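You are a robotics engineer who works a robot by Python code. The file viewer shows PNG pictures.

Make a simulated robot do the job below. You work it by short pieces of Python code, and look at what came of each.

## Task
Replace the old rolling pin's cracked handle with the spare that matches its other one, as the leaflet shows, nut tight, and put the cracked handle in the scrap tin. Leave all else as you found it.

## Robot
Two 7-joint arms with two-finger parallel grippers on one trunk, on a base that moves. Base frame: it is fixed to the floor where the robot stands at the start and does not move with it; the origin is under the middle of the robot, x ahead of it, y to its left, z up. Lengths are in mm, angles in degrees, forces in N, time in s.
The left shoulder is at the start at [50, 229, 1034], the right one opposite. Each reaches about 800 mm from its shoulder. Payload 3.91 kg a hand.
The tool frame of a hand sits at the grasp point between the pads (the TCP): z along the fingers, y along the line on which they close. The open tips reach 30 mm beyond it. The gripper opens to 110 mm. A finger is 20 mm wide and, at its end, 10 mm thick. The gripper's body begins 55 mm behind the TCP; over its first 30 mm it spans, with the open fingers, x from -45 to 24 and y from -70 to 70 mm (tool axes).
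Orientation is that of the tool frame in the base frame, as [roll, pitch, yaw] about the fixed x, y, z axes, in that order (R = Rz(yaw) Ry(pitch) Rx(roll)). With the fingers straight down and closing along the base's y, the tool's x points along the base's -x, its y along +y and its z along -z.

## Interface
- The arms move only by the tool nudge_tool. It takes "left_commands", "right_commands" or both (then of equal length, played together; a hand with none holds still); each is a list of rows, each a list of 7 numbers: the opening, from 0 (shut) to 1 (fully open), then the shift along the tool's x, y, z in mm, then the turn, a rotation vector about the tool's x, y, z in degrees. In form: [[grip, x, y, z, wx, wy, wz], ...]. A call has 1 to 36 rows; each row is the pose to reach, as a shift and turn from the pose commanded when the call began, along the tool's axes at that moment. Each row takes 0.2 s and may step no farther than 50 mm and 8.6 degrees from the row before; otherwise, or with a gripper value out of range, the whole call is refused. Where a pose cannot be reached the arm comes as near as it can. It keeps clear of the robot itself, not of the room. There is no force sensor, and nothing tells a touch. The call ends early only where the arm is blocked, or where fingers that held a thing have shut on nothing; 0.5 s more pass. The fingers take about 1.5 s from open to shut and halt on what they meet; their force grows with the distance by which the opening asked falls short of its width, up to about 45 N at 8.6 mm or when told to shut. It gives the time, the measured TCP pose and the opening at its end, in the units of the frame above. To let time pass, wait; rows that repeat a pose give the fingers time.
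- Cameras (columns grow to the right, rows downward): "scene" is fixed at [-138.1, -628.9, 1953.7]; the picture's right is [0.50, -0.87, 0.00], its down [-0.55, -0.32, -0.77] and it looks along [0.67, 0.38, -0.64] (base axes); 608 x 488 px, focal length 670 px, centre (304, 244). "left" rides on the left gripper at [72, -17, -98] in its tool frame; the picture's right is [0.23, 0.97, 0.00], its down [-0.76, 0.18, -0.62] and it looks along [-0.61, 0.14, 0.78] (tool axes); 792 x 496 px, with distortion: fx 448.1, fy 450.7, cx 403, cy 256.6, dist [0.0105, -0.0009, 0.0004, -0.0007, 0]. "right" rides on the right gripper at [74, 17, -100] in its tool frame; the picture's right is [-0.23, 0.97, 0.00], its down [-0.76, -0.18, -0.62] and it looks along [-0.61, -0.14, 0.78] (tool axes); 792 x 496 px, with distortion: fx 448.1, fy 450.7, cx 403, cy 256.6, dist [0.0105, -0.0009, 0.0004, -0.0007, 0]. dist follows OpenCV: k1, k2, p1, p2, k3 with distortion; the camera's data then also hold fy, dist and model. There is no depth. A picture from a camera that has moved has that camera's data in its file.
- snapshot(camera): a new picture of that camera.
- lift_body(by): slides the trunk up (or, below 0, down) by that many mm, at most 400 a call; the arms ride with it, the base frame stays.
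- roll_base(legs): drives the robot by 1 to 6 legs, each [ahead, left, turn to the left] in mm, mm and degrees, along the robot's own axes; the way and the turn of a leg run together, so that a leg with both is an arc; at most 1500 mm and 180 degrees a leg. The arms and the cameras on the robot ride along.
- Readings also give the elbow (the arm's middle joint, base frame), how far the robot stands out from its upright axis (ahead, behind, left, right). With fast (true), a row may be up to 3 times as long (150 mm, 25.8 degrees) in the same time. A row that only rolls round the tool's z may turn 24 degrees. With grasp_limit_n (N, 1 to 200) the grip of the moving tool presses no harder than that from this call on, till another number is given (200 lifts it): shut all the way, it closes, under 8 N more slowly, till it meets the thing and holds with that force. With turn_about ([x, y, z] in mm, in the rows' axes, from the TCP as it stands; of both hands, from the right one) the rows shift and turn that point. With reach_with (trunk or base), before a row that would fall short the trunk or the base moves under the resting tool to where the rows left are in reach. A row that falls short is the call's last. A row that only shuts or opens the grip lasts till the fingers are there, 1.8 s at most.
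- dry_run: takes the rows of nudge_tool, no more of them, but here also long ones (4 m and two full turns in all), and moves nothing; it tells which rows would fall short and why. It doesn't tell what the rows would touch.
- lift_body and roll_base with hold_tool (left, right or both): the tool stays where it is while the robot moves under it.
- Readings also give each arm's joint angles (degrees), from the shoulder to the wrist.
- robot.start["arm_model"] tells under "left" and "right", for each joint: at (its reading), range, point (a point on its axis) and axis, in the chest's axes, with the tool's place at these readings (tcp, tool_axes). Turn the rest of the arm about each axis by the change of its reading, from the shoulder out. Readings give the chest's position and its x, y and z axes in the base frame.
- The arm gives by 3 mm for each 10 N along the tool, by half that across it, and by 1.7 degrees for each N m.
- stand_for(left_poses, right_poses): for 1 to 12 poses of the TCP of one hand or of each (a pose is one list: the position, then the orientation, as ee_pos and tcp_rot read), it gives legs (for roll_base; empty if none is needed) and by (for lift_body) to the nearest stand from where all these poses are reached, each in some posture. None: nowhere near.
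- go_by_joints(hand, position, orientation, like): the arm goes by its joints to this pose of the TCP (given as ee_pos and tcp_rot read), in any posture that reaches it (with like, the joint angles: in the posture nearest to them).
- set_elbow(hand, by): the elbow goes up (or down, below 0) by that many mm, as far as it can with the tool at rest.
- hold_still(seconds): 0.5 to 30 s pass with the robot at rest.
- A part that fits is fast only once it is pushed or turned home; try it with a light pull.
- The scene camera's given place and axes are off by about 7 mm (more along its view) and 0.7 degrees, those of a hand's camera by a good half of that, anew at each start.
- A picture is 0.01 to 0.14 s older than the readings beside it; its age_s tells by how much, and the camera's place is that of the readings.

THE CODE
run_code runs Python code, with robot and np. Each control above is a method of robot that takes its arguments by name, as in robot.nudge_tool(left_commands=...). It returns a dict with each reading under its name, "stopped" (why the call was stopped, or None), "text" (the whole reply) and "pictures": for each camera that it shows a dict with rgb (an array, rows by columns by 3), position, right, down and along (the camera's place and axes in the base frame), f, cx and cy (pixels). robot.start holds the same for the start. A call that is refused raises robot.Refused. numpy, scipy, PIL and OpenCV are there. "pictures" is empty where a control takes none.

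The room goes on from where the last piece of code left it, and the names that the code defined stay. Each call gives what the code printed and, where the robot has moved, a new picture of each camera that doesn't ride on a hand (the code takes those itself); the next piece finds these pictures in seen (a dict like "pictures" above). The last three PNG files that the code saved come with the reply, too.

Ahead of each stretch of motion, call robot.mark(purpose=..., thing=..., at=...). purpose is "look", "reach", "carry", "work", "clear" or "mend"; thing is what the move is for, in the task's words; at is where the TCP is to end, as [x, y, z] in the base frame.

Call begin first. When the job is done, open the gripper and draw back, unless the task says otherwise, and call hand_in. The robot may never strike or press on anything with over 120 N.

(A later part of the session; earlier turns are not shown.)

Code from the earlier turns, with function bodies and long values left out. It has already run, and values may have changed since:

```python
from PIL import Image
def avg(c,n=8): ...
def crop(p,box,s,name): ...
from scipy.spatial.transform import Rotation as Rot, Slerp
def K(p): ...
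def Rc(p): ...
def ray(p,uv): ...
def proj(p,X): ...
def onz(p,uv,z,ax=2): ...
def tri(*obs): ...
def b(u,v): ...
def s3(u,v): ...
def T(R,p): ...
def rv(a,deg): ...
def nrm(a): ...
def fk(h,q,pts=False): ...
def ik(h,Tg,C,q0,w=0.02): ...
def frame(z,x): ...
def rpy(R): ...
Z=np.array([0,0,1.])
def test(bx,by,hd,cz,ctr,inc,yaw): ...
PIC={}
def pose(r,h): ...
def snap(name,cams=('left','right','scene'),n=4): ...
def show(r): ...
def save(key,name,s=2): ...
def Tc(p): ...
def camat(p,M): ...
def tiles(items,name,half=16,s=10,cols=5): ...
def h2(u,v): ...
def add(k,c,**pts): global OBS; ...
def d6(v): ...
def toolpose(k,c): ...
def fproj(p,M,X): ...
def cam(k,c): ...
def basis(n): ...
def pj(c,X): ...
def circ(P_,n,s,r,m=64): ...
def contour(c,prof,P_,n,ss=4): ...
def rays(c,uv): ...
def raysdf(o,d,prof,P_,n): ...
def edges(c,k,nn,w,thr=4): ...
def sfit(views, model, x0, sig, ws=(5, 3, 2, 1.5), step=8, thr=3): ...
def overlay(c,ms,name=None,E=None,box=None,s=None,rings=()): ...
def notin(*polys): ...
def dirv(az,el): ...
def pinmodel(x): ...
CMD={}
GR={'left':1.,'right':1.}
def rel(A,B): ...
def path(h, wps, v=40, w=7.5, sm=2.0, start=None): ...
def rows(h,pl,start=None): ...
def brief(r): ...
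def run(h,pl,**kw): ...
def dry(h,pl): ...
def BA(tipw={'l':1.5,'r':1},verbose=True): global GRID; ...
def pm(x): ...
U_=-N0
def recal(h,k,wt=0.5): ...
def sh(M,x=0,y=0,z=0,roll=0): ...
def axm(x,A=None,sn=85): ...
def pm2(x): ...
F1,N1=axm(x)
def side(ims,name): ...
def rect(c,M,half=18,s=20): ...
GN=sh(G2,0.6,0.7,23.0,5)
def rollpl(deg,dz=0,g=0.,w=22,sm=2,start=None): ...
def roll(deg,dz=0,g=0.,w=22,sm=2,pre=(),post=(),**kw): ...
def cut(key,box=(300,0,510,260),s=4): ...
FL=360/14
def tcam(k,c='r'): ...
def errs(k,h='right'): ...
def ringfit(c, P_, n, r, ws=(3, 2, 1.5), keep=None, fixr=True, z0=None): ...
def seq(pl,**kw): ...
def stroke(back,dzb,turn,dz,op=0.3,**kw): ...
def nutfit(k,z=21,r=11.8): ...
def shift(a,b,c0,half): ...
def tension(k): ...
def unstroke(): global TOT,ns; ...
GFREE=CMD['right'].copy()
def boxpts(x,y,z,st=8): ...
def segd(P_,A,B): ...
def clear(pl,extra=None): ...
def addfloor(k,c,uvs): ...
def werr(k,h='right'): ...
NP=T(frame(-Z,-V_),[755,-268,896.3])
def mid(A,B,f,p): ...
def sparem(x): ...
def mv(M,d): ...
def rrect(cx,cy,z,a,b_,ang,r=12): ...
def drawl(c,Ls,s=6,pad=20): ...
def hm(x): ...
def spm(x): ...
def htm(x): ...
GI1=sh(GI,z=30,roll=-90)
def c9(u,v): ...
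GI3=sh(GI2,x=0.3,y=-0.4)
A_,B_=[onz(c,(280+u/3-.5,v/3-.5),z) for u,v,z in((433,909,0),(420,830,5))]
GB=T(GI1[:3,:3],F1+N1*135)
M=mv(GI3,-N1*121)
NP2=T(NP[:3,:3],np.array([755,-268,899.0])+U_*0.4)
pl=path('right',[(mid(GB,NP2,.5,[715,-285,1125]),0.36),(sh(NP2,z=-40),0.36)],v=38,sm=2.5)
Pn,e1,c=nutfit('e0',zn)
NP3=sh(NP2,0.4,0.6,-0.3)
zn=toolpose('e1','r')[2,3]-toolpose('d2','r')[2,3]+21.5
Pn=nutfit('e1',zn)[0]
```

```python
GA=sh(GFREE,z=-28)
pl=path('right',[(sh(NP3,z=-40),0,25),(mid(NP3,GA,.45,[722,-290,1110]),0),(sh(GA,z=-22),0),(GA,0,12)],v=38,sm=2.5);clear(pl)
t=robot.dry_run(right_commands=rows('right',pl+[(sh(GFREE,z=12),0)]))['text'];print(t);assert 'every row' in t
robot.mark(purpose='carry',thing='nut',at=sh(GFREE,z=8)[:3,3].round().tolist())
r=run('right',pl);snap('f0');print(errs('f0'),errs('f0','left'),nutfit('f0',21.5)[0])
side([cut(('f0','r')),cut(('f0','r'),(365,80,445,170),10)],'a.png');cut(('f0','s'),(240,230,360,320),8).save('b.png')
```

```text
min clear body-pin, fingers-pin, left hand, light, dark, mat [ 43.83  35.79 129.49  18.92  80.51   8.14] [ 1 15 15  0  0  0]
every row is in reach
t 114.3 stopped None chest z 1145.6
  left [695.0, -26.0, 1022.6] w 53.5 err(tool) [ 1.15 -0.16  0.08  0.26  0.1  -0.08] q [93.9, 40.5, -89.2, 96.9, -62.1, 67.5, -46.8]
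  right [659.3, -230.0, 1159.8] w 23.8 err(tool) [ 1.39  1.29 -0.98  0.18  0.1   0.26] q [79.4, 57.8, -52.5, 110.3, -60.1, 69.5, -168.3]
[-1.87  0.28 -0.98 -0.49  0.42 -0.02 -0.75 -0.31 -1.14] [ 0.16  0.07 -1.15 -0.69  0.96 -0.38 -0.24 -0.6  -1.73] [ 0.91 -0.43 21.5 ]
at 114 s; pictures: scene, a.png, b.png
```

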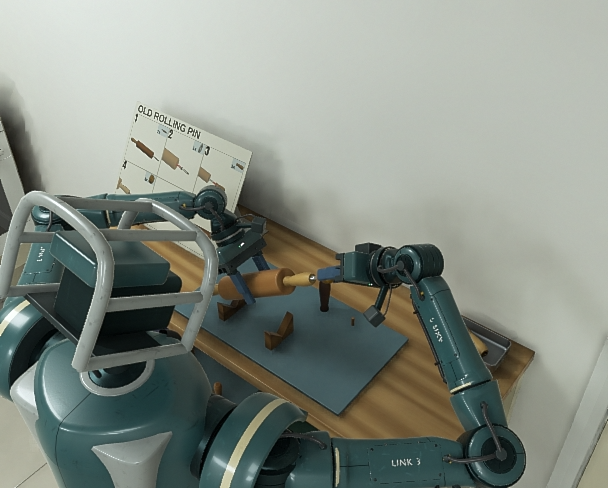

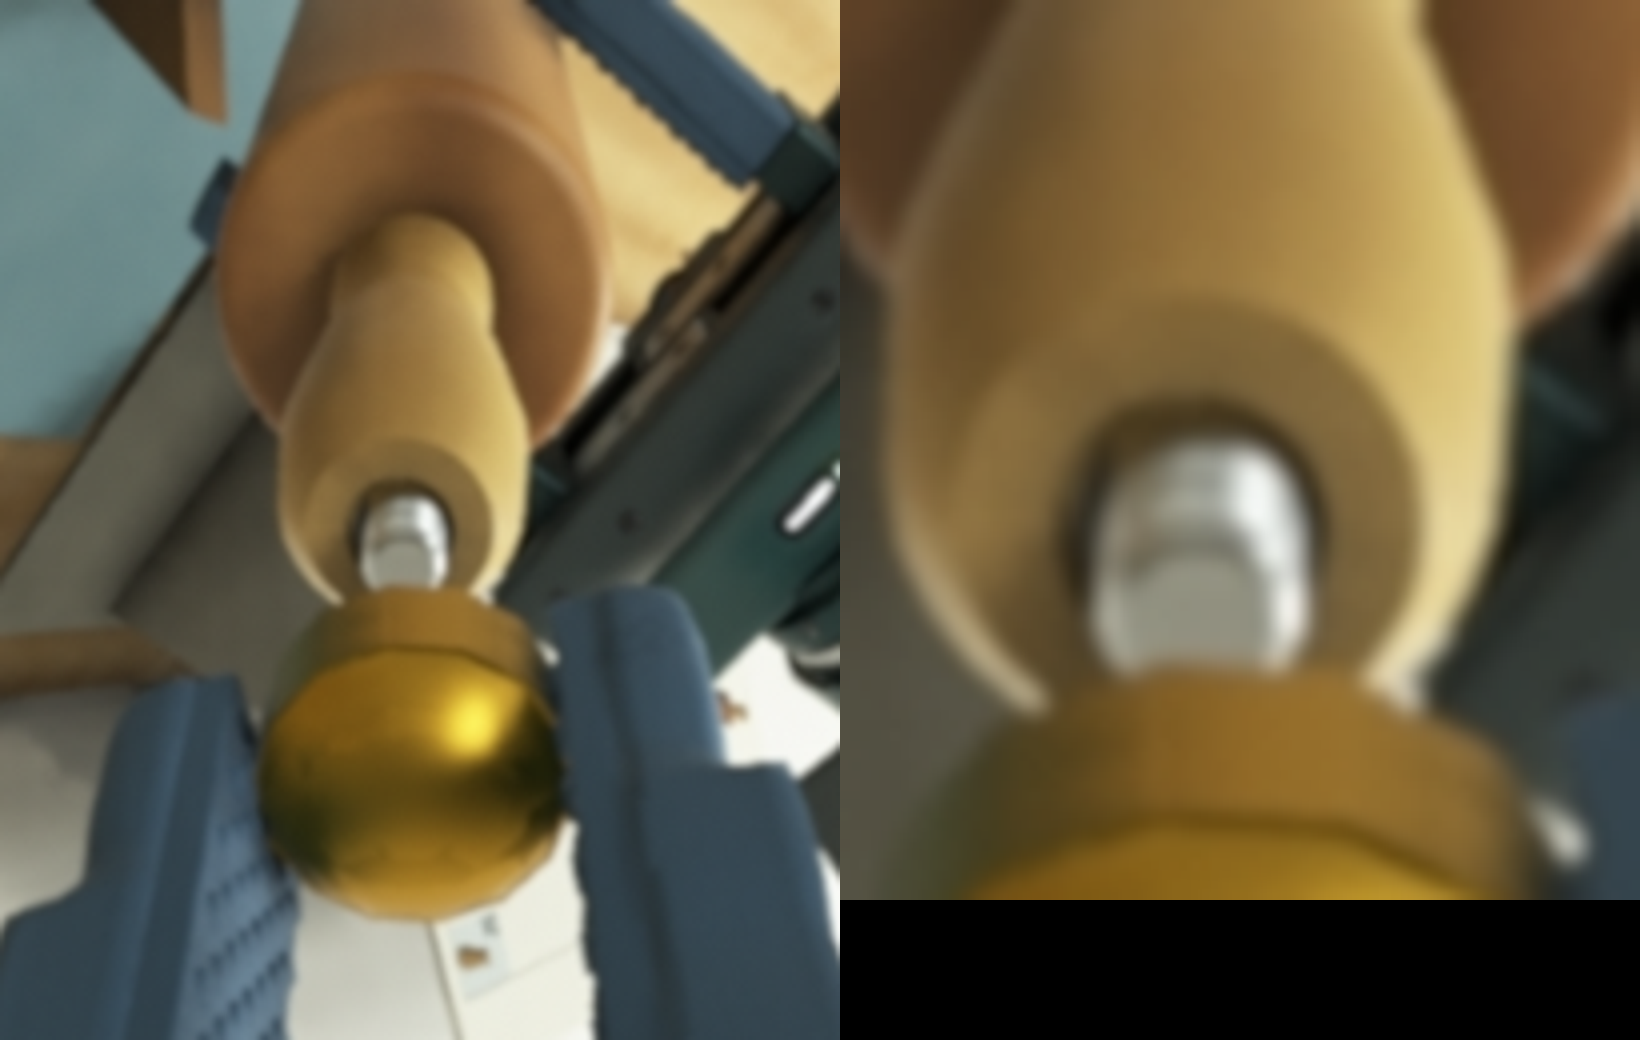

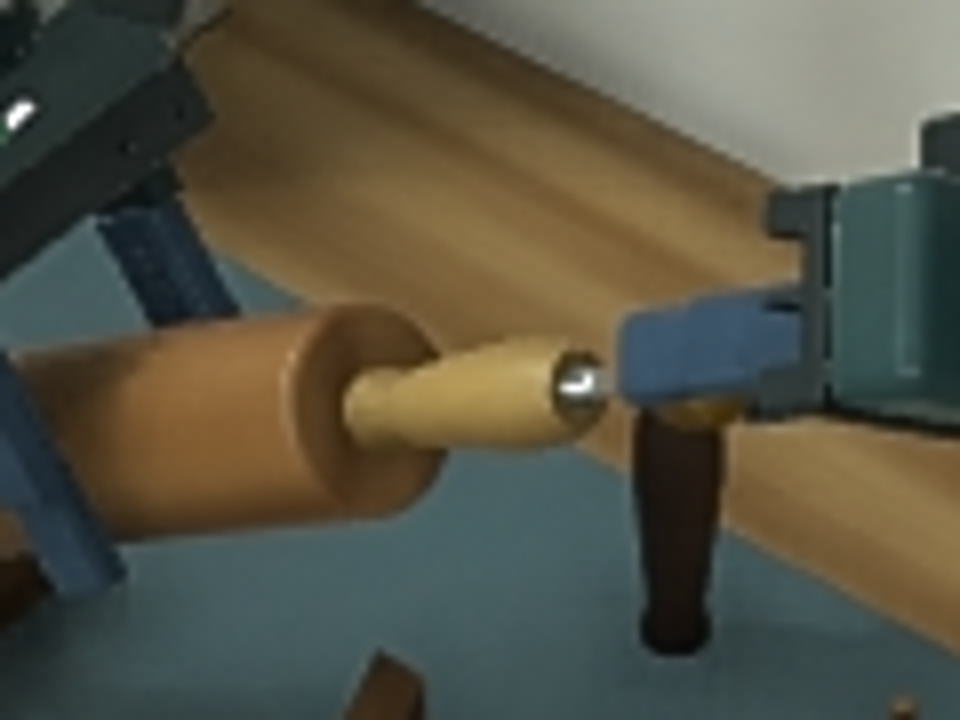

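```python
uvt=(400.2,142.3);uv5=(300+434/4-.5,622/4-.5)
M=toolpose('f0','r');print('tcp s',(M[:3,3]-F1)@N1)
for z in(62,64,66): print(onz(tcam('f0'),uvt,z))
tp,e=tri((cam('f0','r'),uvt),(cam('i5','r'),uv5),(cam('i0','r'),c9(405,808)),(cam('i1','r'),c9(394,1000)),(cam('h0','r'),h2(823,372)));print(tp,e,(tp-F1)@N1,(np.linalg.inv(M)@np.r_[tp,1]),(np.linalg.inv(GA)@np.r_[tp,1]))
print(ringfit(tcam('f0'),[0,0,152],Z,26.5,keep=lambda k:k[:,1]<100,z0=152)[0],ringfit(tcam('u5b'),[0,0,124],Z,26.5,keep=lambda k:k[:,1]<120,z0=124)[0],ringfit(tcam('n10'),[0,0,116],Z,26.5,keep=lambda k:k[:,1]<120,z0=116)[0],nutfit('n10',21.5)[0])
```

```text
tcp s 147.9565403252611
[ 0.72 -1.39 62.  ]
[-0.17 -1.62 64.  ]
[-1.05 -1.84 66.  ]
[ 669.3  -179.16 1122.03] [0.2, 0.4, 0.3, 0.6, 0.2] 84.36869086010982 [ 0.14 -1.45 63.61  1.  ] [ 1.18 -0.97 63.1   1.  ]
[ -1.16  -0.59 152.  ] [ -1.16  -0.64 124.  ] [ -1.16   0.54 116.  ] [-0.47 -0.55 21.5 ]
at 114 s; pictures: none, as the robot has not moved
```

```python
GA2=sh(GA,-0.1,-0.8)
r=run('right',path('right',[(sh(GA2,z=25),0,10),(sh(GA2,z=39),0,4)],sm=1.5));snap('f1');print(errs('f1'),errs('f1','left'),tension('f1'),nutfit('f1',21.5)[0])
def gap(k): # right TCP to left TCP along the pin, relative to the first grip on the tight nut
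    def g(k):
        L=PIC[k,'r']['last']['cmd'];return (L['right'][:3,3]-L['left'][:3,3])@N1-tension(k)
    return g(k)-g('n0')
print({k:round(float(gap(k)),1) for k in('n1','n2','n3','n4','n5','n7','n9','n10','u5a','u5b','f1')})
print(ringfit(tcam('f1'),[0,0,116],Z,26.5,keep=lambda k:k[:,1]<120,z0=116)[0])
side([cut(('n10','r')),cut(('f1','r'))],'a.png');side([cut((k,'s'),(240,245,360,315),7) for k in('n10','f1')],'b.png')
```

```text
t 116.1 stopped None chest z 1145.6
  left [694.8, -23.7, 1020.7] w 53.5 err(tool) [-1.77  0.4   0.35  0.14 -0.1   0.08] q [93.8, 40.6, -89.3, 96.8, -62.1, 67.5, -46.9]
  right [668.2, -200.2, 1137.8] w 23.8 err(tool) [-0.81 -1.34 -2.11  0.08  0.1   0.26] q [77.9, 54.0, -54.9, 111.2, -64.9, 65.7, -166.2]
[ 1.55  0.21 -2.11  0.12 -0.22 -2.27  0.46 -0.66 -3.19] [-0.4   0.35  1.77  0.46 -0.03  1.    0.1  -0.27  0.14] -4.6938426527649675 [ 0.92 -0.45 21.5 ]
{'n1': -0.1, 'n2': 1.2, 'n3': 4.0, 'n4': 4.0, 'n5': 3.7, 'n7': 5.3, 'n9': 3.8, 'n10': 4.8, 'u5a': 4.8, 'u5b': 13.2, 'f1': 5.9}
[ -0.01   0.83 116.  ]
at 116 s; pictures: scene, a.png, b.png
```

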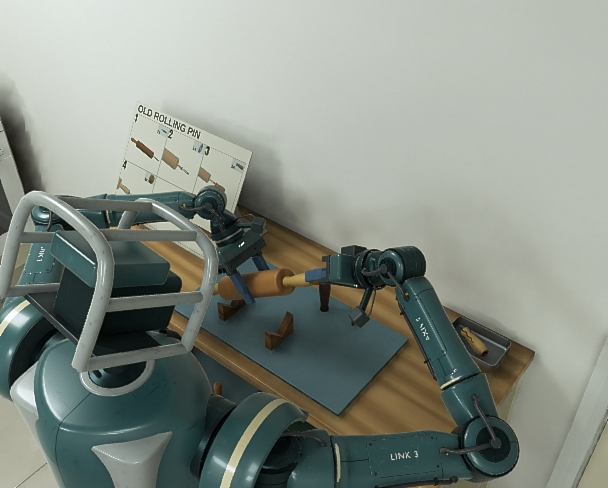

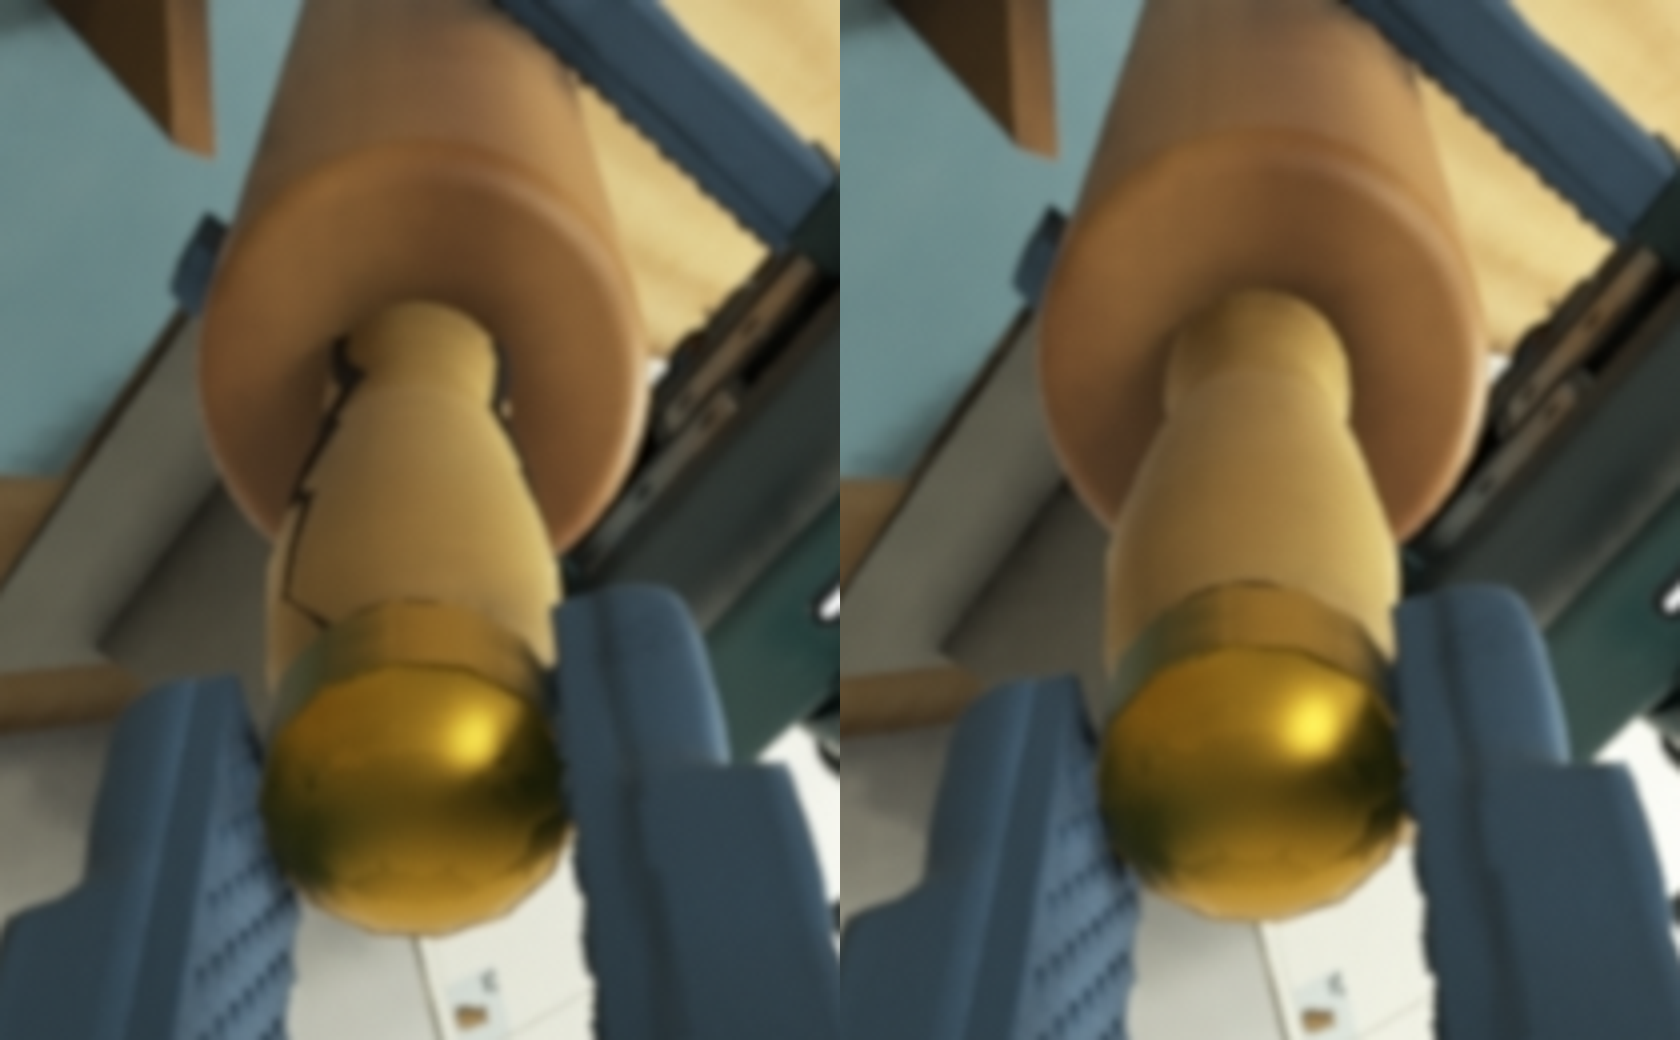

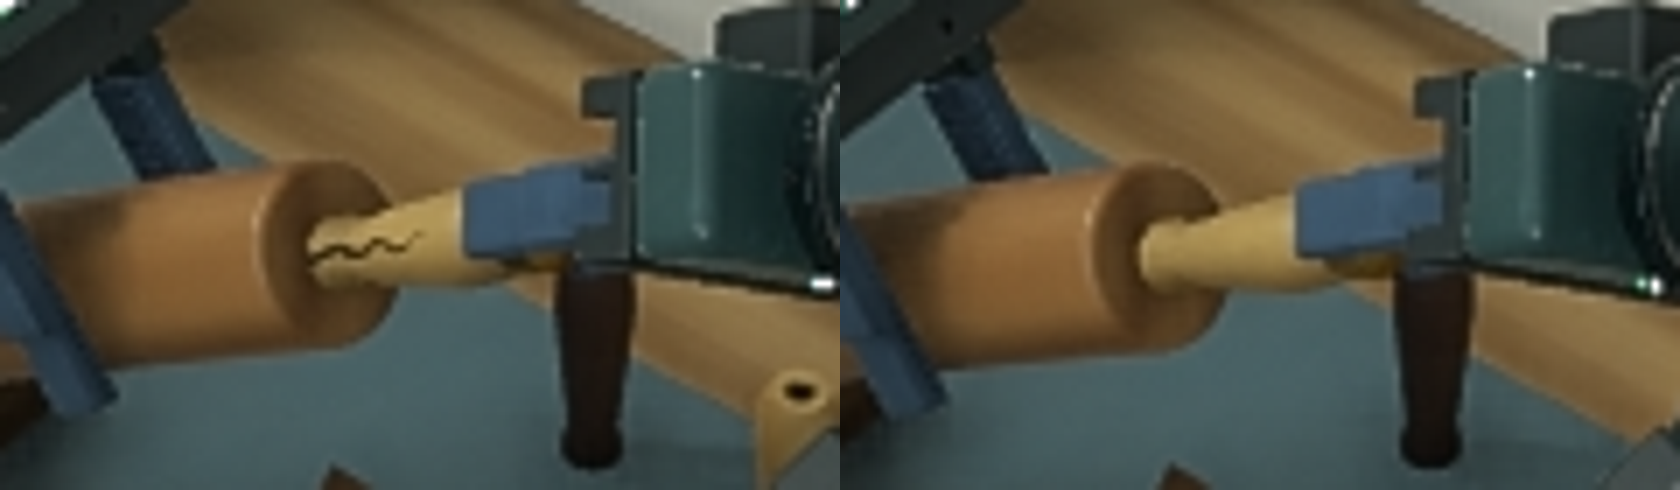

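```python
robot.mark(purpose='work',thing='nut',at=GN[:3,3].round().tolist())
r=roll(13*FL,dz=1.0,w=19);snap('f2');print(errs('f2'),errs('f2','left'),tension('f2'),gap('f2'))
r=seq([(0,-3,0),(0,-6,0),(0,-9,0)]);snap('f3');print(errs('f3'),errs('f3','left'),tension('f3'),gap('f3'),rel(GN,CMD['right']))
side([cut(('f2','r')),cut(('f3','r'))],'a.png')
```

```text
t 120.7 stopped None chest z 1145.2
  left [694.6, -24.2, 1020.6] w 53.5 err(tool) [-1.4   0.52  0.73  0.07 -0.5  -0.25] q [94.0, 40.4, -89.4, 96.8, -62.2, 67.7, -46.5]
  right [666.1, -198.5, 1139.9] w 23.8 err(tool) [-2.05  1.29 -3.21  0.11 -0.17  0.11] q [119.4, 57.8, -106.6, 111.2, -39.0, 46.5, 150.4]
[-0.79 -2.29 -3.21  0.35 -1.72 -1.73  0.48 -1.68 -3.68] [-0.52  0.73  1.4  -0.33  1.1  -0.5  -0.21  0.27 -0.54] -4.19303587075733 4.352989025223536
t 121.5 stopped None chest z 1145.1
  left [693.7, -28.6, 1023.9] w 53.5 err(tool) [ 4.17  0.72  0.6   0.14 -0.3   0.08] q [94.2, 40.2, -89.3, 96.9, -62.2, 67.5, -46.2]
  right [666.4, -202.4, 1139.3] w 23.8 err(tool) [ 0.35 -0.2   3.02  0.08 -0.09  0.2 ] q [119.5, 58.5, -106.5, 111.3, -38.8, 47.2, 150.3]
[ 0.12  0.38  3.02 -1.    0.64  3.24 -0.29  0.23  1.52] [-0.72  0.6  -4.17 -2.51  0.73 -3.56 -0.04 -0.2  -3.7 ] 5.203828948804987 3.9559146399510894 [ 0.26 -0.76 -8.85 -0.    0.   -0.  ]
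at 122 s; pictures: scene, a.png
```

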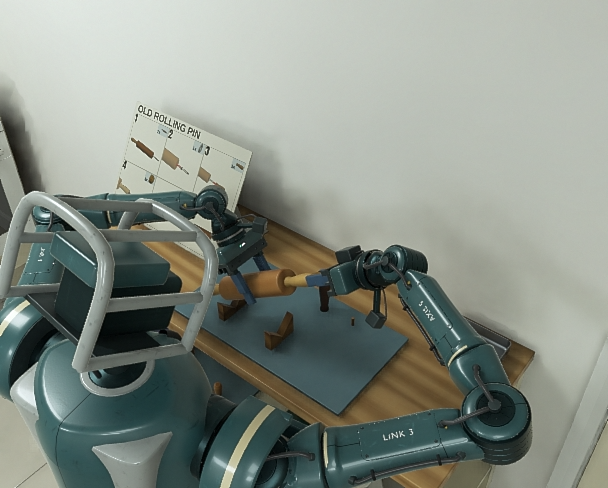

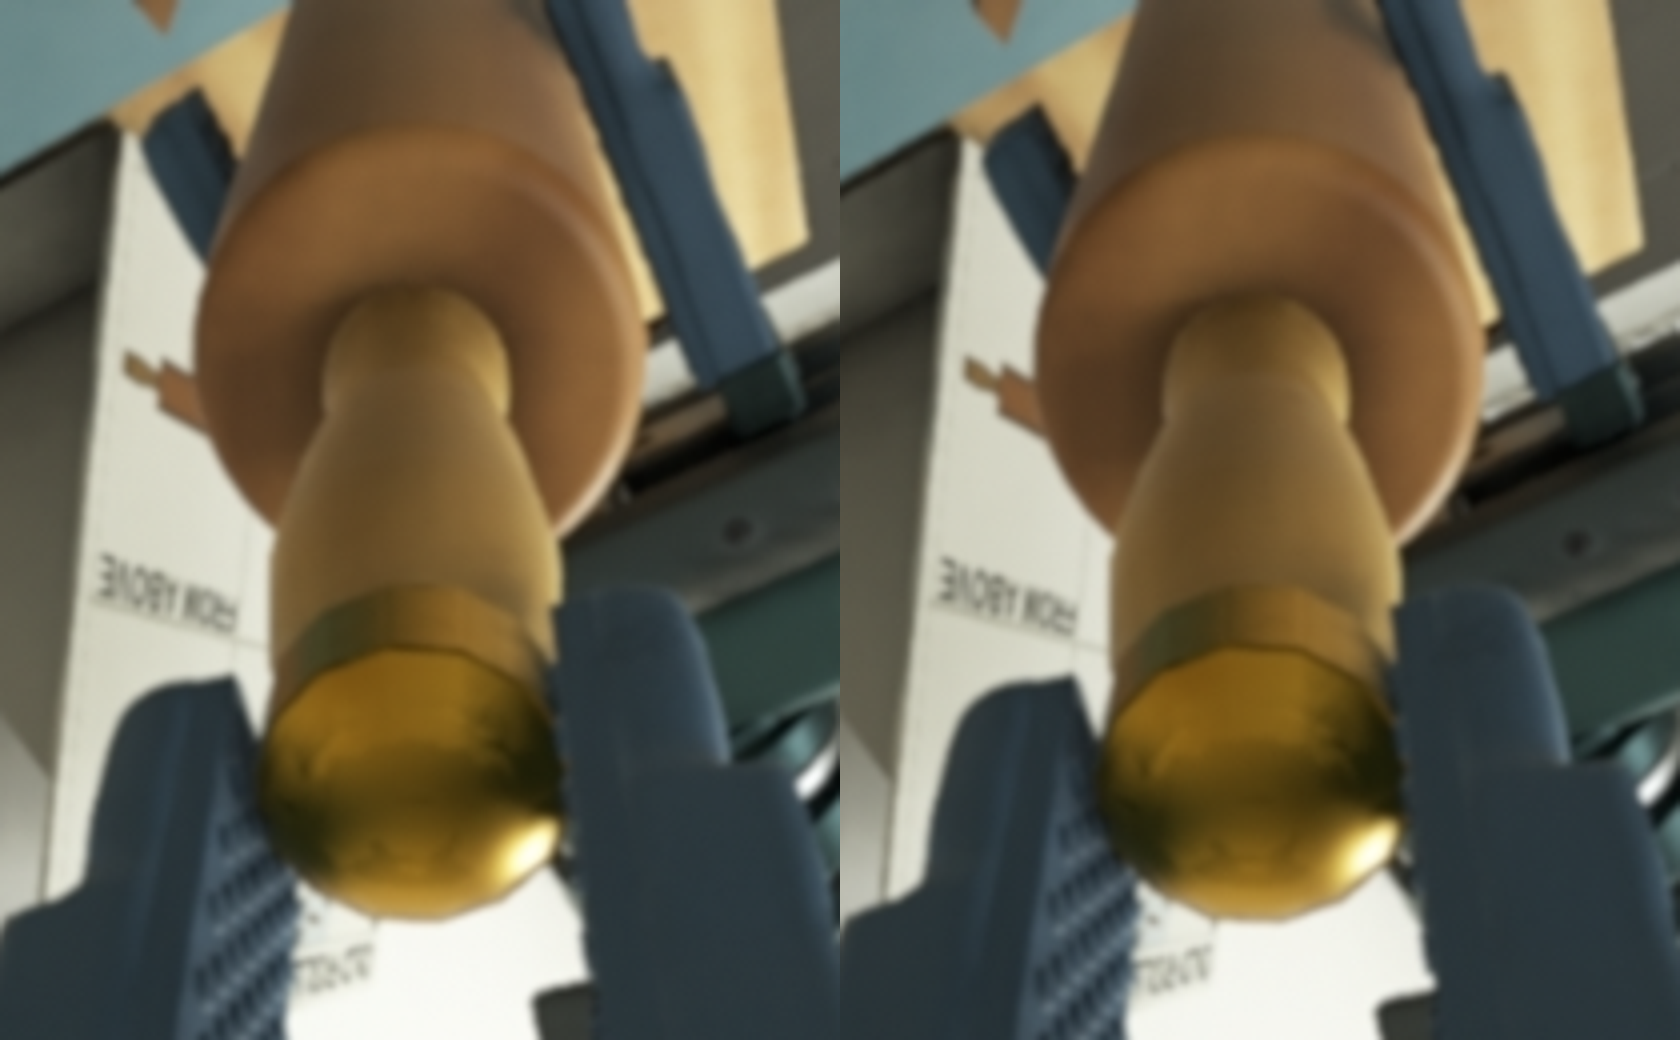

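```python
GC=sh(GN,1.0,-0.5)
def twist(k):
    L=PIC[k,'r']['last'];return [round(float(np.degrees(Rot.from_matrix(toolpose(k,h[0])[:3,:3]@L['cmd'][h][:3,:3].T).as_rotvec())@-N1),2) for h in('right','left')]
def rows2(pl,lat=(0,0)):
    r=robot.nudge_tool(right_commands=[[float(a),float(lat[0]),float(lat[1]),float(z),0,0,float(t)] for a,z,t in pl])
    CMD['right']=sh(CMD['right'],lat[0],lat[1],pl[-1][1],pl[-1][2]);GR['right']=pl[-1][0];brief(r)
    if r['stopped']: raise RuntimeError('stopped')
lat=rel(CMD['right'],GC)[:2]
rows2([(0,5.3,0),(0.3,5.3,0)]+[(g,5.3,t) for g,z,t in rollpl(-13*FL,0,0.3,w=23)]+[(0,5.3,-13*FL)],lat);snap('g2a');print(nutfit('g2a',21.5)[0],gap('g2a'))
roll(13*FL,dz=1.15,w=22.5);snap('g2b');print(tension('g2b'),gap('g2b'),twist('g2b'),nutfit('g2b',21.5)[0])
seq([(0.3,0,0)]+rollpl(-13*FL,0,0.3,w=23)+[(0,0,-13*FL)]);snap('g3a');print(nutfit('g3a',21.5)[0],gap('g3a'))
roll(13*FL,dz=1.15,w=22.5);snap('g3b');print(tension('g3b'),gap('g3b'),twist('g3b'),nutfit('g3b',21.5)[0])
print([twist(k) for k in('n0','n1','n2','n5','n9','f2','f3')])
side([cut((k,'r'),(330,0,480,260),3) for k in('g2a','g2b','g3a','g3b')],'a.png')
```

```text
t 126.4 stopped None chest z 1145.8
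  left [694.4, -26.7, 1021.5] w 53.5 err(tool) [ 1.17  0.33  1.43  0.3  -0.1   0.  ] q [93.9, 40.5, -89.3, 96.9, -62.2, 67.5, -46.8]
  right [667.2, -200.7, 1138.8] w 23.8 err(tool) [-1.37 -0.26 -0.51  0.08  0.03 -0.11] q [78.0, 54.3, -55.2, 111.3, -64.6, 65.5, -166.7]
[ 0.85 -0.37 21.5 ] 4.617576349636181
t 130.3 stopped None chest z 1143.7
  left [694.2, -26.9, 1021.2] w 53.5 err(tool) [ 1.18  0.49  1.8   0.04 -0.3   0.08] q [94.1, 40.4, -89.3, 96.8, -62.2, 67.7, -46.5]
  right [666.4, -201.2, 1136.8] w 23.7 err(tool) [ 0.98 -0.59 -1.02 -0.27 -0.15  0.06] q [119.7, 58.0, -107.2, 111.2, -38.2, 46.5, 149.6]
-1.1078408487193698 3.8209159673240265 [0.08, -0.02] [ 0.83 -0.33 21.5 ]
t 135.2 stopped None chest z 1146.1
  left [694.2, -26.9, 1021.6] w 53.5 err(tool) [ 1.41  0.49  1.48  0.09 -0.2   0.16] q [93.8, 40.4, -89.3, 96.9, -62.2, 67.5, -46.9]
  right [666.5, -199.9, 1137.5] w 23.2 err(tool) [-0.33 -0.05 -0.36  0.18 -0.12 -0.24] q [77.5, 54.1, -54.7, 111.5, -65.1, 65.6, -166.5]
[ 0.87 -0.3  21.5 ] 3.5384331888005534
t 139.0 stopped None chest z 1144.0
  left [694.5, -26.8, 1021.2] w 53.5 err(tool) [ 1.06  0.21  1.72  0.1  -0.5   0.  ] q [94.0, 40.3, -89.3, 96.8, -62.2, 67.7, -46.5]
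  right [667.1, -199.1, 1136.3] w 23.2 err(tool) [ 0.08 -0.75 -0.1  -0.24 -0.11  0.26] q [118.0, 58.1, -105.4, 111.2, -39.6, 46.8, 150.7]
-0.6671124383708616 2.230214334816253 [0.29, -0.06] [ 0.89 -0.28 21.5 ]
[[0.02, 0.07], [-0.11, 0.1], [-0.06, 0.02], [0.1, 0.15], [0.07, -0.13], [0.15, -0.11], [0.19, -0.15]]
at 139 s; pictures: scene, a.png
```

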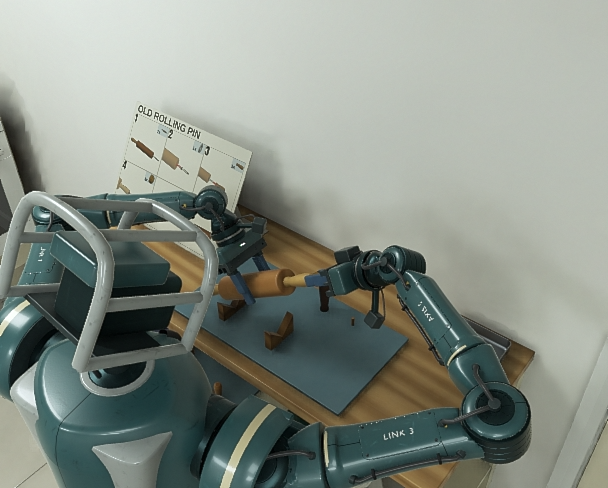

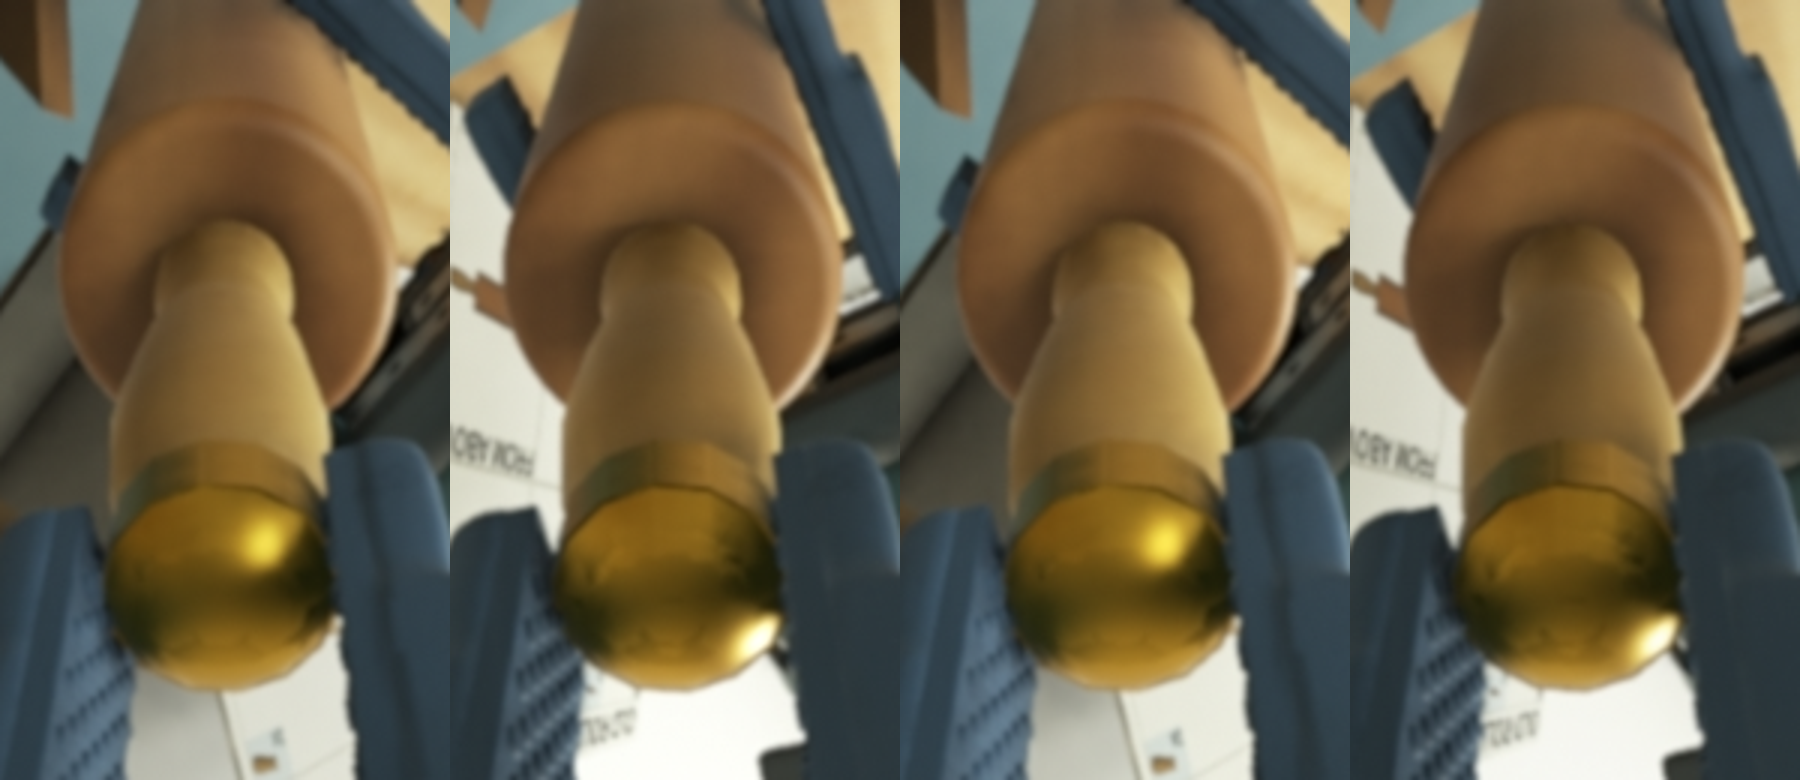

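```python
seq([(0.3,0,0)]+rollpl(-13*FL,0,0.3,w=23)+[(0,0,-13*FL)]);snap('g4a');print(nutfit('g4a',21.5)[0],gap('g4a'))
st=np.array([7,17]+[22.5]*11+[19,15,11,8,6,3.8]);an=np.cumsum(st)*13*FL/st.sum()
seq([(0,a/360*1.25,a) for a in an]);snap('g4b');print(tension('g4b'),gap('g4b'),twist('g4b'),nutfit('g4b',21.5)[0])
side([cut((k,'r')) for k in('g4a','g4b')],'a.png')
```

```text
t 144.0 stopped None chest z 1142.5
  left [694.4, -26.7, 1021.5] w 53.5 err(tool) [ 1.17  0.33  1.43 -0.01 -0.1   0.16] q [94.0, 40.4, -89.2, 96.8, -62.1, 67.7, -46.7]
  right [666.2, -198.9, 1135.4] w 23.3 err(tool) [ 0.87 -0.43  0.46 -0.02 -0.12 -0.25] q [77.5, 54.0, -54.6, 111.5, -65.1, 65.5, -166.4]
[-0.39 -0.47 21.5 ] 2.031326414182672
t 148.3 stopped None chest z 1142.6
  left [694.2, -27.0, 1021.5] w 53.5 err(tool) [ 1.43  0.48  1.61 -0.01  0.    0.16] q [94.0, 40.4, -89.2, 96.8, -62.1, 67.6, -46.8]
  right [665.9, -199.3, 1136.1] w 23.3 err(tool) [ 0.71  0.29 -1.46  0.07 -0.12 -0.06] q [118.7, 58.0, -106.1, 111.6, -39.7, 46.4, 150.8]
-0.639511008841321 1.0419256468961464 [0.01, -0.02] [-0.39 -0.31 21.5 ]
at 148 s; pictures: scene, a.png
```

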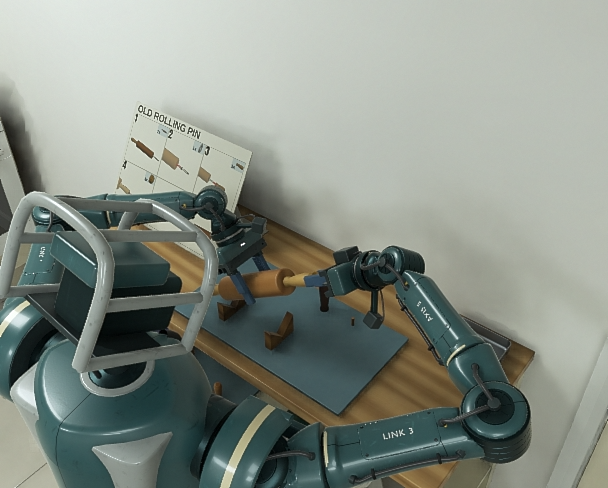

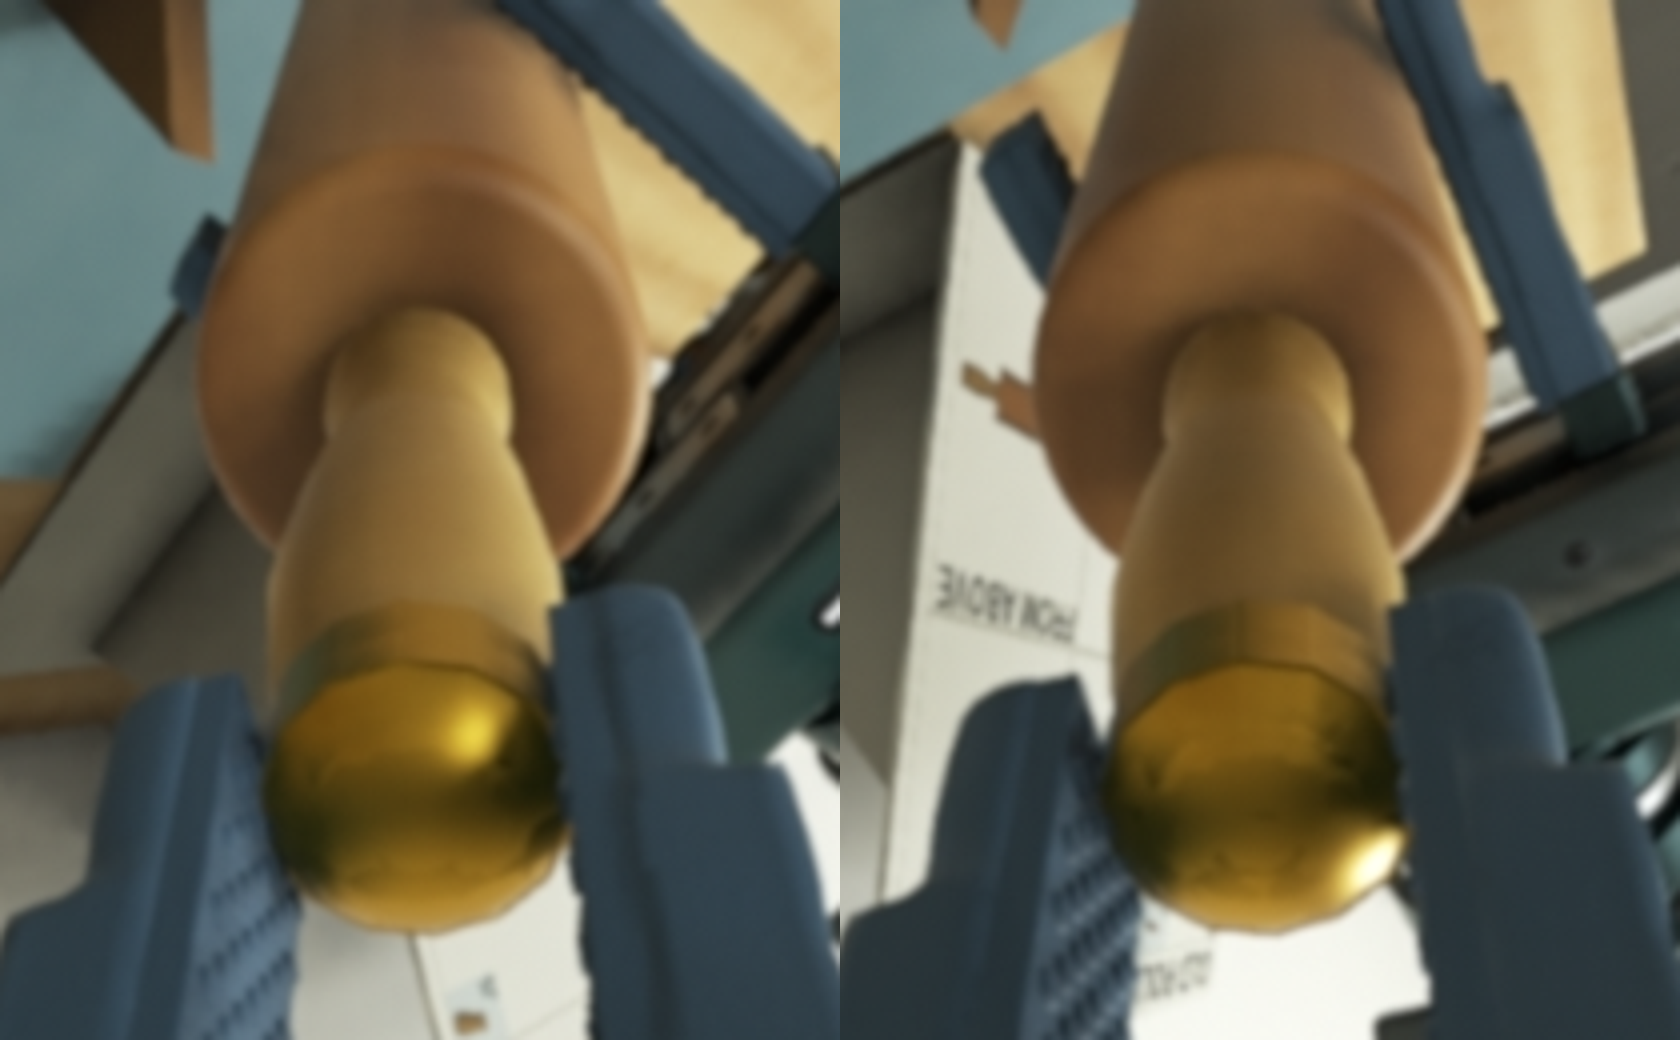

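```python
seq([(0.3,0,0)]+rollpl(-13*FL,-0.4,0.3,w=23)+[(0,-0.4,-13*FL)]);snap('g5a');print(nutfit('g5a',21.5)[0],gap('g5a'),twist('g5a'))
done=0
for i,a in enumerate([60,60,60,60,50,44]):
    roll(a,dz=a/360*1.25,w=12,sm=1);done+=a;k=f'g5_{i}';snap(k);tw=twist(k);print(done,'tension',tension(k),'gap',gap(k),'twist',tw)
    if tw[1]-tw[0]>0.6: break
side([cut((q,'r')) for q in('g5a',k)],'a.png')
```

```text
t 153.1 stopped None chest z 1145.1
  left [694.3, -26.8, 1021.5] w 53.5 err(tool) [ 1.26  0.41  1.49  0.09 -0.2   0.16] q [93.9, 40.4, -89.3, 96.9, -62.2, 67.5, -46.7]
  right [666.3, -198.0, 1137.2] w 23.3 err(tool) [-0.66  0.85 -0.59  0.05 -0.09 -0.12] q [76.8, 53.7, -54.1, 111.6, -65.7, 65.6, -166.2]
[ 0.16 -0.38 21.5 ] 1.63202601397046 [-0.09, -0.09]
t 154.7 stopped None chest z 1143.1
  left [694.4, -26.9, 1021.7] w 53.5 err(tool) [ 1.44  0.3   1.38  0.1   0.2  -0.  ] q [93.9, 40.5, -89.1, 96.8, -61.9, 67.6, -46.8]
  right [666.8, -197.6, 1137.7] w 23.2 err(tool) [ 0.08  1.73 -0.69  0.12  0.17 -0.01] q [83.3, 55.6, -62.2, 111.1, -61.6, 62.2, -108.2]
60 tension -0.37570862015557105 gap 0.9697854619036264 twist [0.09, -0.07]
t 156.4 stopped None chest z 1145.2
  left [694.5, -26.7, 1021.5] w 53.5 err(tool) [ 1.15  0.23  1.42  0.14 -0.2   0.08] q [93.9, 40.5, -89.2, 96.9, -62.3, 67.5, -46.8]
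  right [664.7, -197.3, 1135.0] w 23.4 err(tool) [ 0.23 -1.99  0.62 -0.15  0.08 -0.26] q [88.9, 57.3, -69.6, 111.6, -58.5, 58.5, -50.5]
120 tension -0.742579432219283 gap 1.128327791692044 twist [-0.25, -0.17]
t 158.0 stopped None chest z 1142.7
  left [694.0, -27.2, 1021.6] w 53.5 err(tool) [1.68 0.64 1.66 0.19 0.   0.16] q [94.0, 40.4, -89.2, 96.9, -62.2, 67.6, -46.7]
  right [664.9, -197.6, 1135.4] w 24.1 err(tool) [-1.32 -1.11 -0.04  0.24 -0.14 -0.53] q [96.0, 58.2, -78.2, 111.2, -54.2, 55.7, 6.5]
180 tension -0.4960936869237925 gap 0.6735135641212935 twist [-0.51, -0.15]
t 159.6 stopped None chest z 1143.8
  left [694.2, -27.0, 1021.5] w 53.5 err(tool) [1.43 0.48 1.61 0.23 0.1  0.25] q [93.9, 40.5, -89.2, 96.9, -62.2, 67.4, -46.8]
  right [665.1, -197.6, 1134.7] w 23.8 err(tool) [-1.34  1.1   0.18  0.16 -0.21 -0.29] q [103.4, 58.8, -87.6, 111.4, -49.6, 52.1, 63.3]
240 tension -0.18475865885559872 gap 0.15385005377785888 twist [-0.28, -0.25]
t 161.2 stopped None chest z 1143.6
  left [694.1, -27.0, 1022.0] w 53.5 err(tool) [1.73 0.58 1.21 0.03 0.3  0.24] q [93.8, 40.5, -89.0, 96.8, -61.9, 67.5, -47.1]
  right [664.9, -197.2, 1135.4] w 23.3 err(tool) [-0.82  1.56 -0.1   0.06  0.19 -0.46] q [111.7, 58.5, -97.3, 111.5, -45.2, 49.1, 110.2]
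290 tension -0.6582900628848674 gap 0.45377438924450075 twist [-0.5, -0.01]
t 162.6 stopped None chest z 1143.6
  left [694.4, -26.5, 1021.5] w 53.5 err(tool) [1.   0.36 1.31 0.49 0.   0.16] q [93.9, 40.6, -89.2, 97.1, -62.2, 67.3, -46.8]
  right [665.8, -196.8, 1135.6] w 23.8 err(tool) [-0.15  0.99  0.08 -0.01 -0.11 -0.46] q [117.5, 57.9, -104.8, 111.5, -40.5, 46.5, 150.6]
334 tension -0.5718219705680985 gap 0.21453207659254758 twist [-0.43, -0.4]
at 163 s; pictures: scene, a.png
```

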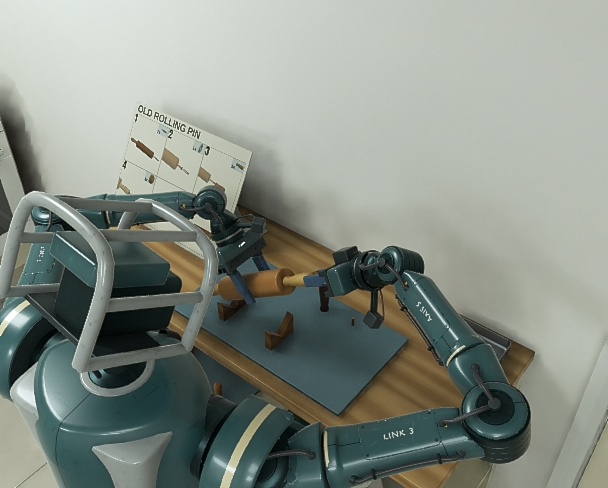

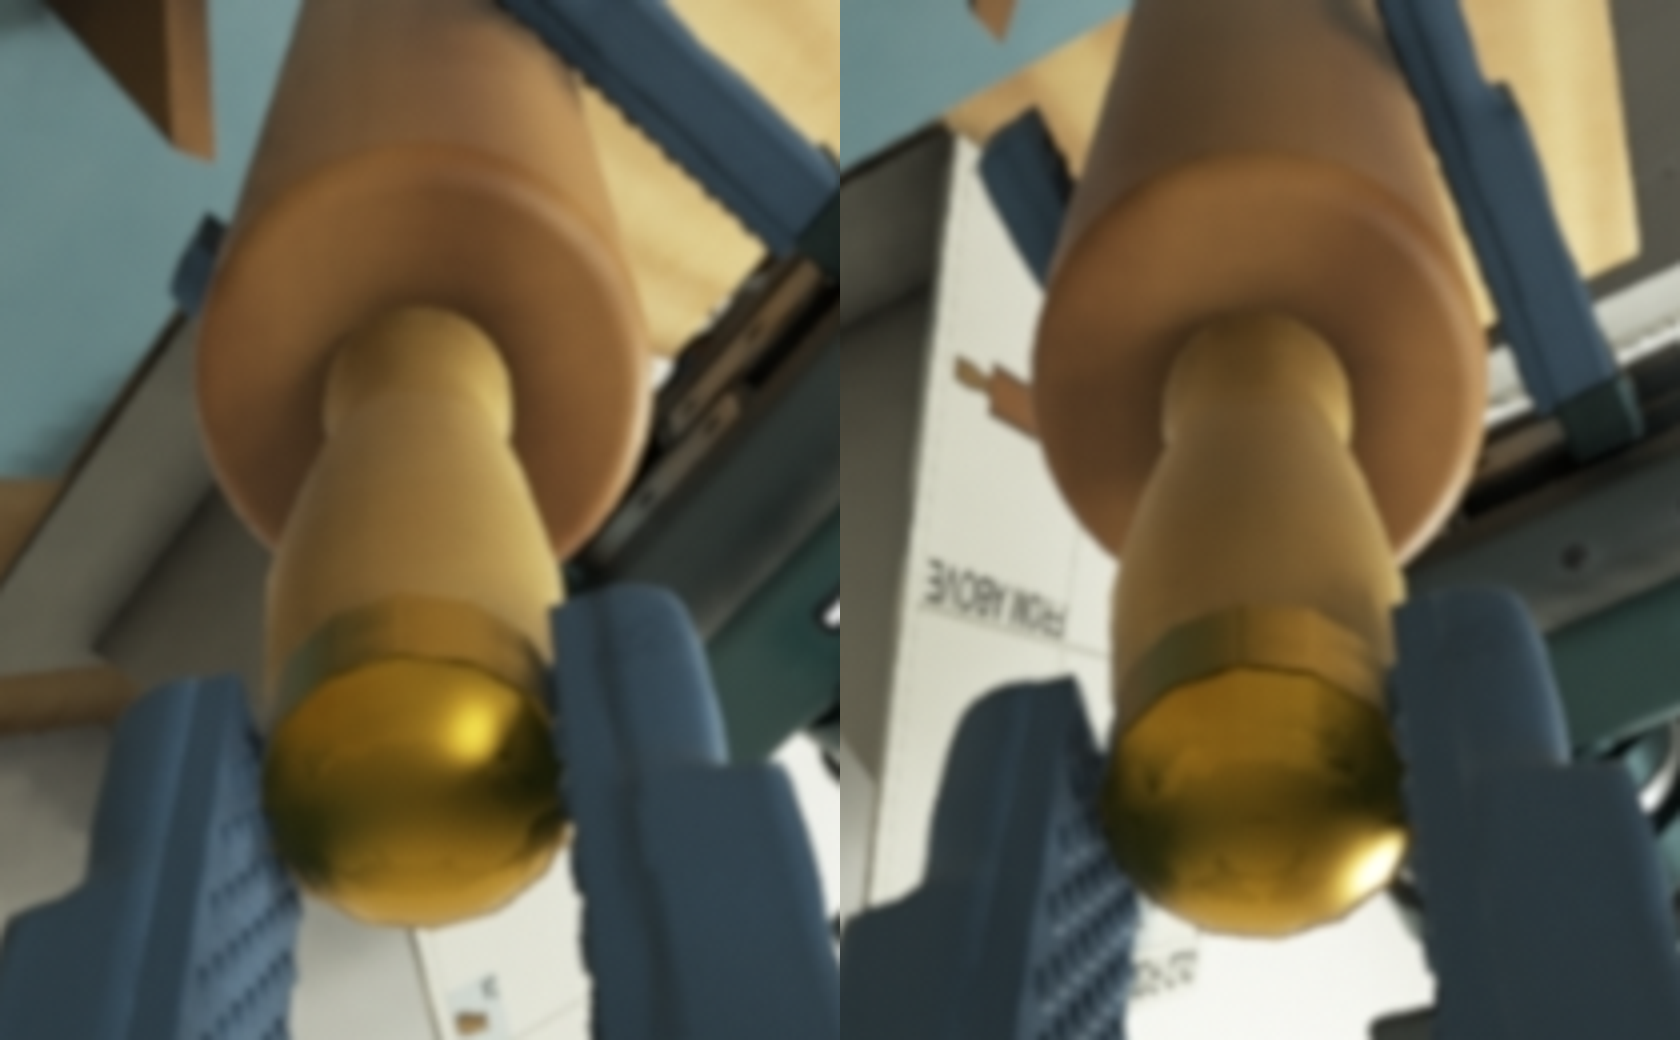

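```python
def phase(k):
    Pn,e,c=nutfit(k,21.5);P0=Pn
    kk=pj(c,circ(P0,Z,0,11.8,360));t=np.roll(kk,-1,0)-np.roll(kk,1,0);t/=np.linalg.norm(t,axis=1)[:,None];e,ok=edges(c,kk,np.c_[-t[:,1],t[:,0]],2,2)
    o,d=rays(c,e[ok]);Q=o+d*((21.5-o[2])/d[:,2])[:,None]-P0;th=np.arctan2(Q[:,1],Q[:,0]);rr=np.hypot(Q[:,0],Q[:,1]);m=np.abs(np.sin(th))<0.8
    A=np.c_[np.ones(m.sum()),np.cos(th[m]),np.sin(th[m]),np.cos(2*th[m]),np.sin(2*th[m]),np.cos(14*th[m]),np.sin(14*th[m])];co=np.linalg.lstsq(A,rr[m],rcond=None)[0]
    ph=np.degrees(np.arctan2(co[6],co[5]))/14;ro=rel(GN,toolpose(k,'r'))[5]
    return round(ph%FL,1),round((ph+ro)%FL,1),round(float(np.hypot(co[5],co[6])),2),PIC[k,'r']['last']['right_width']
for k in['n0','n1','n2','f1','f2','g2a','g2b','g3a','g3b','g4a','g4b','g5a']+[f'g5_{i}' for i in range(6)]: print(k,'in hand, in room, amp, width',*phase(k))
side([cut((q,'s'),(240,245,360,315),5) for q in('n1','g5_1','g5_3')],'a.png')
side([Image.fromarray(PIC[q,'l']['rgb']) for q in('g5a','g5_5')],'b.png')
```

```text
n0 in hand, in room, amp, width 24.9 24.9 0.12 23.4
n1 in hand, in room, amp, width 1.1 13.9 0.06 23.4
n2 in hand, in room, amp, width 24.5 24.4 0.09 23.4
f1 in hand, in room, amp, width 2.6 2.9 0.09 23.8
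f2 in hand, in room, amp, width 1.3 1.4 0.1 23.8
g2a in hand, in room, amp, width 2.7 2.6 0.08 23.8
g2b in hand, in room, amp, width 2.3 2.4 0.09 23.7
g3a in hand, in room, amp, width 3.8 3.7 0.09 23.2
g3b in hand, in room, amp, width 3.6 3.9 0.07 23.2
g4a in hand, in room, amp, width 6.4 6.2 0.11 23.3
g4b in hand, in room, amp, width 4.7 4.7 0.07 23.3
g5a in hand, in room, amp, width 5.8 5.7 0.09 23.3
g5_0 in hand, in room, amp, width 5.5 14.1 0.06 23.2
g5_1 in hand, in room, amp, width 12.6 3.8 0.09 23.4
g5_2 in hand, in room, amp, width 5.4 4.9 0.11 24.1
g5_3 in hand, in room, amp, width 24.0 6.6 0.11 23.8
g5_4 in hand, in room, amp, width 22.0 2.9 0.07 23.3
g5_5 in hand, in room, amp, width 3.6 2.8 0.09 23.8
at 163 s; pictures: a.png, b.png
```

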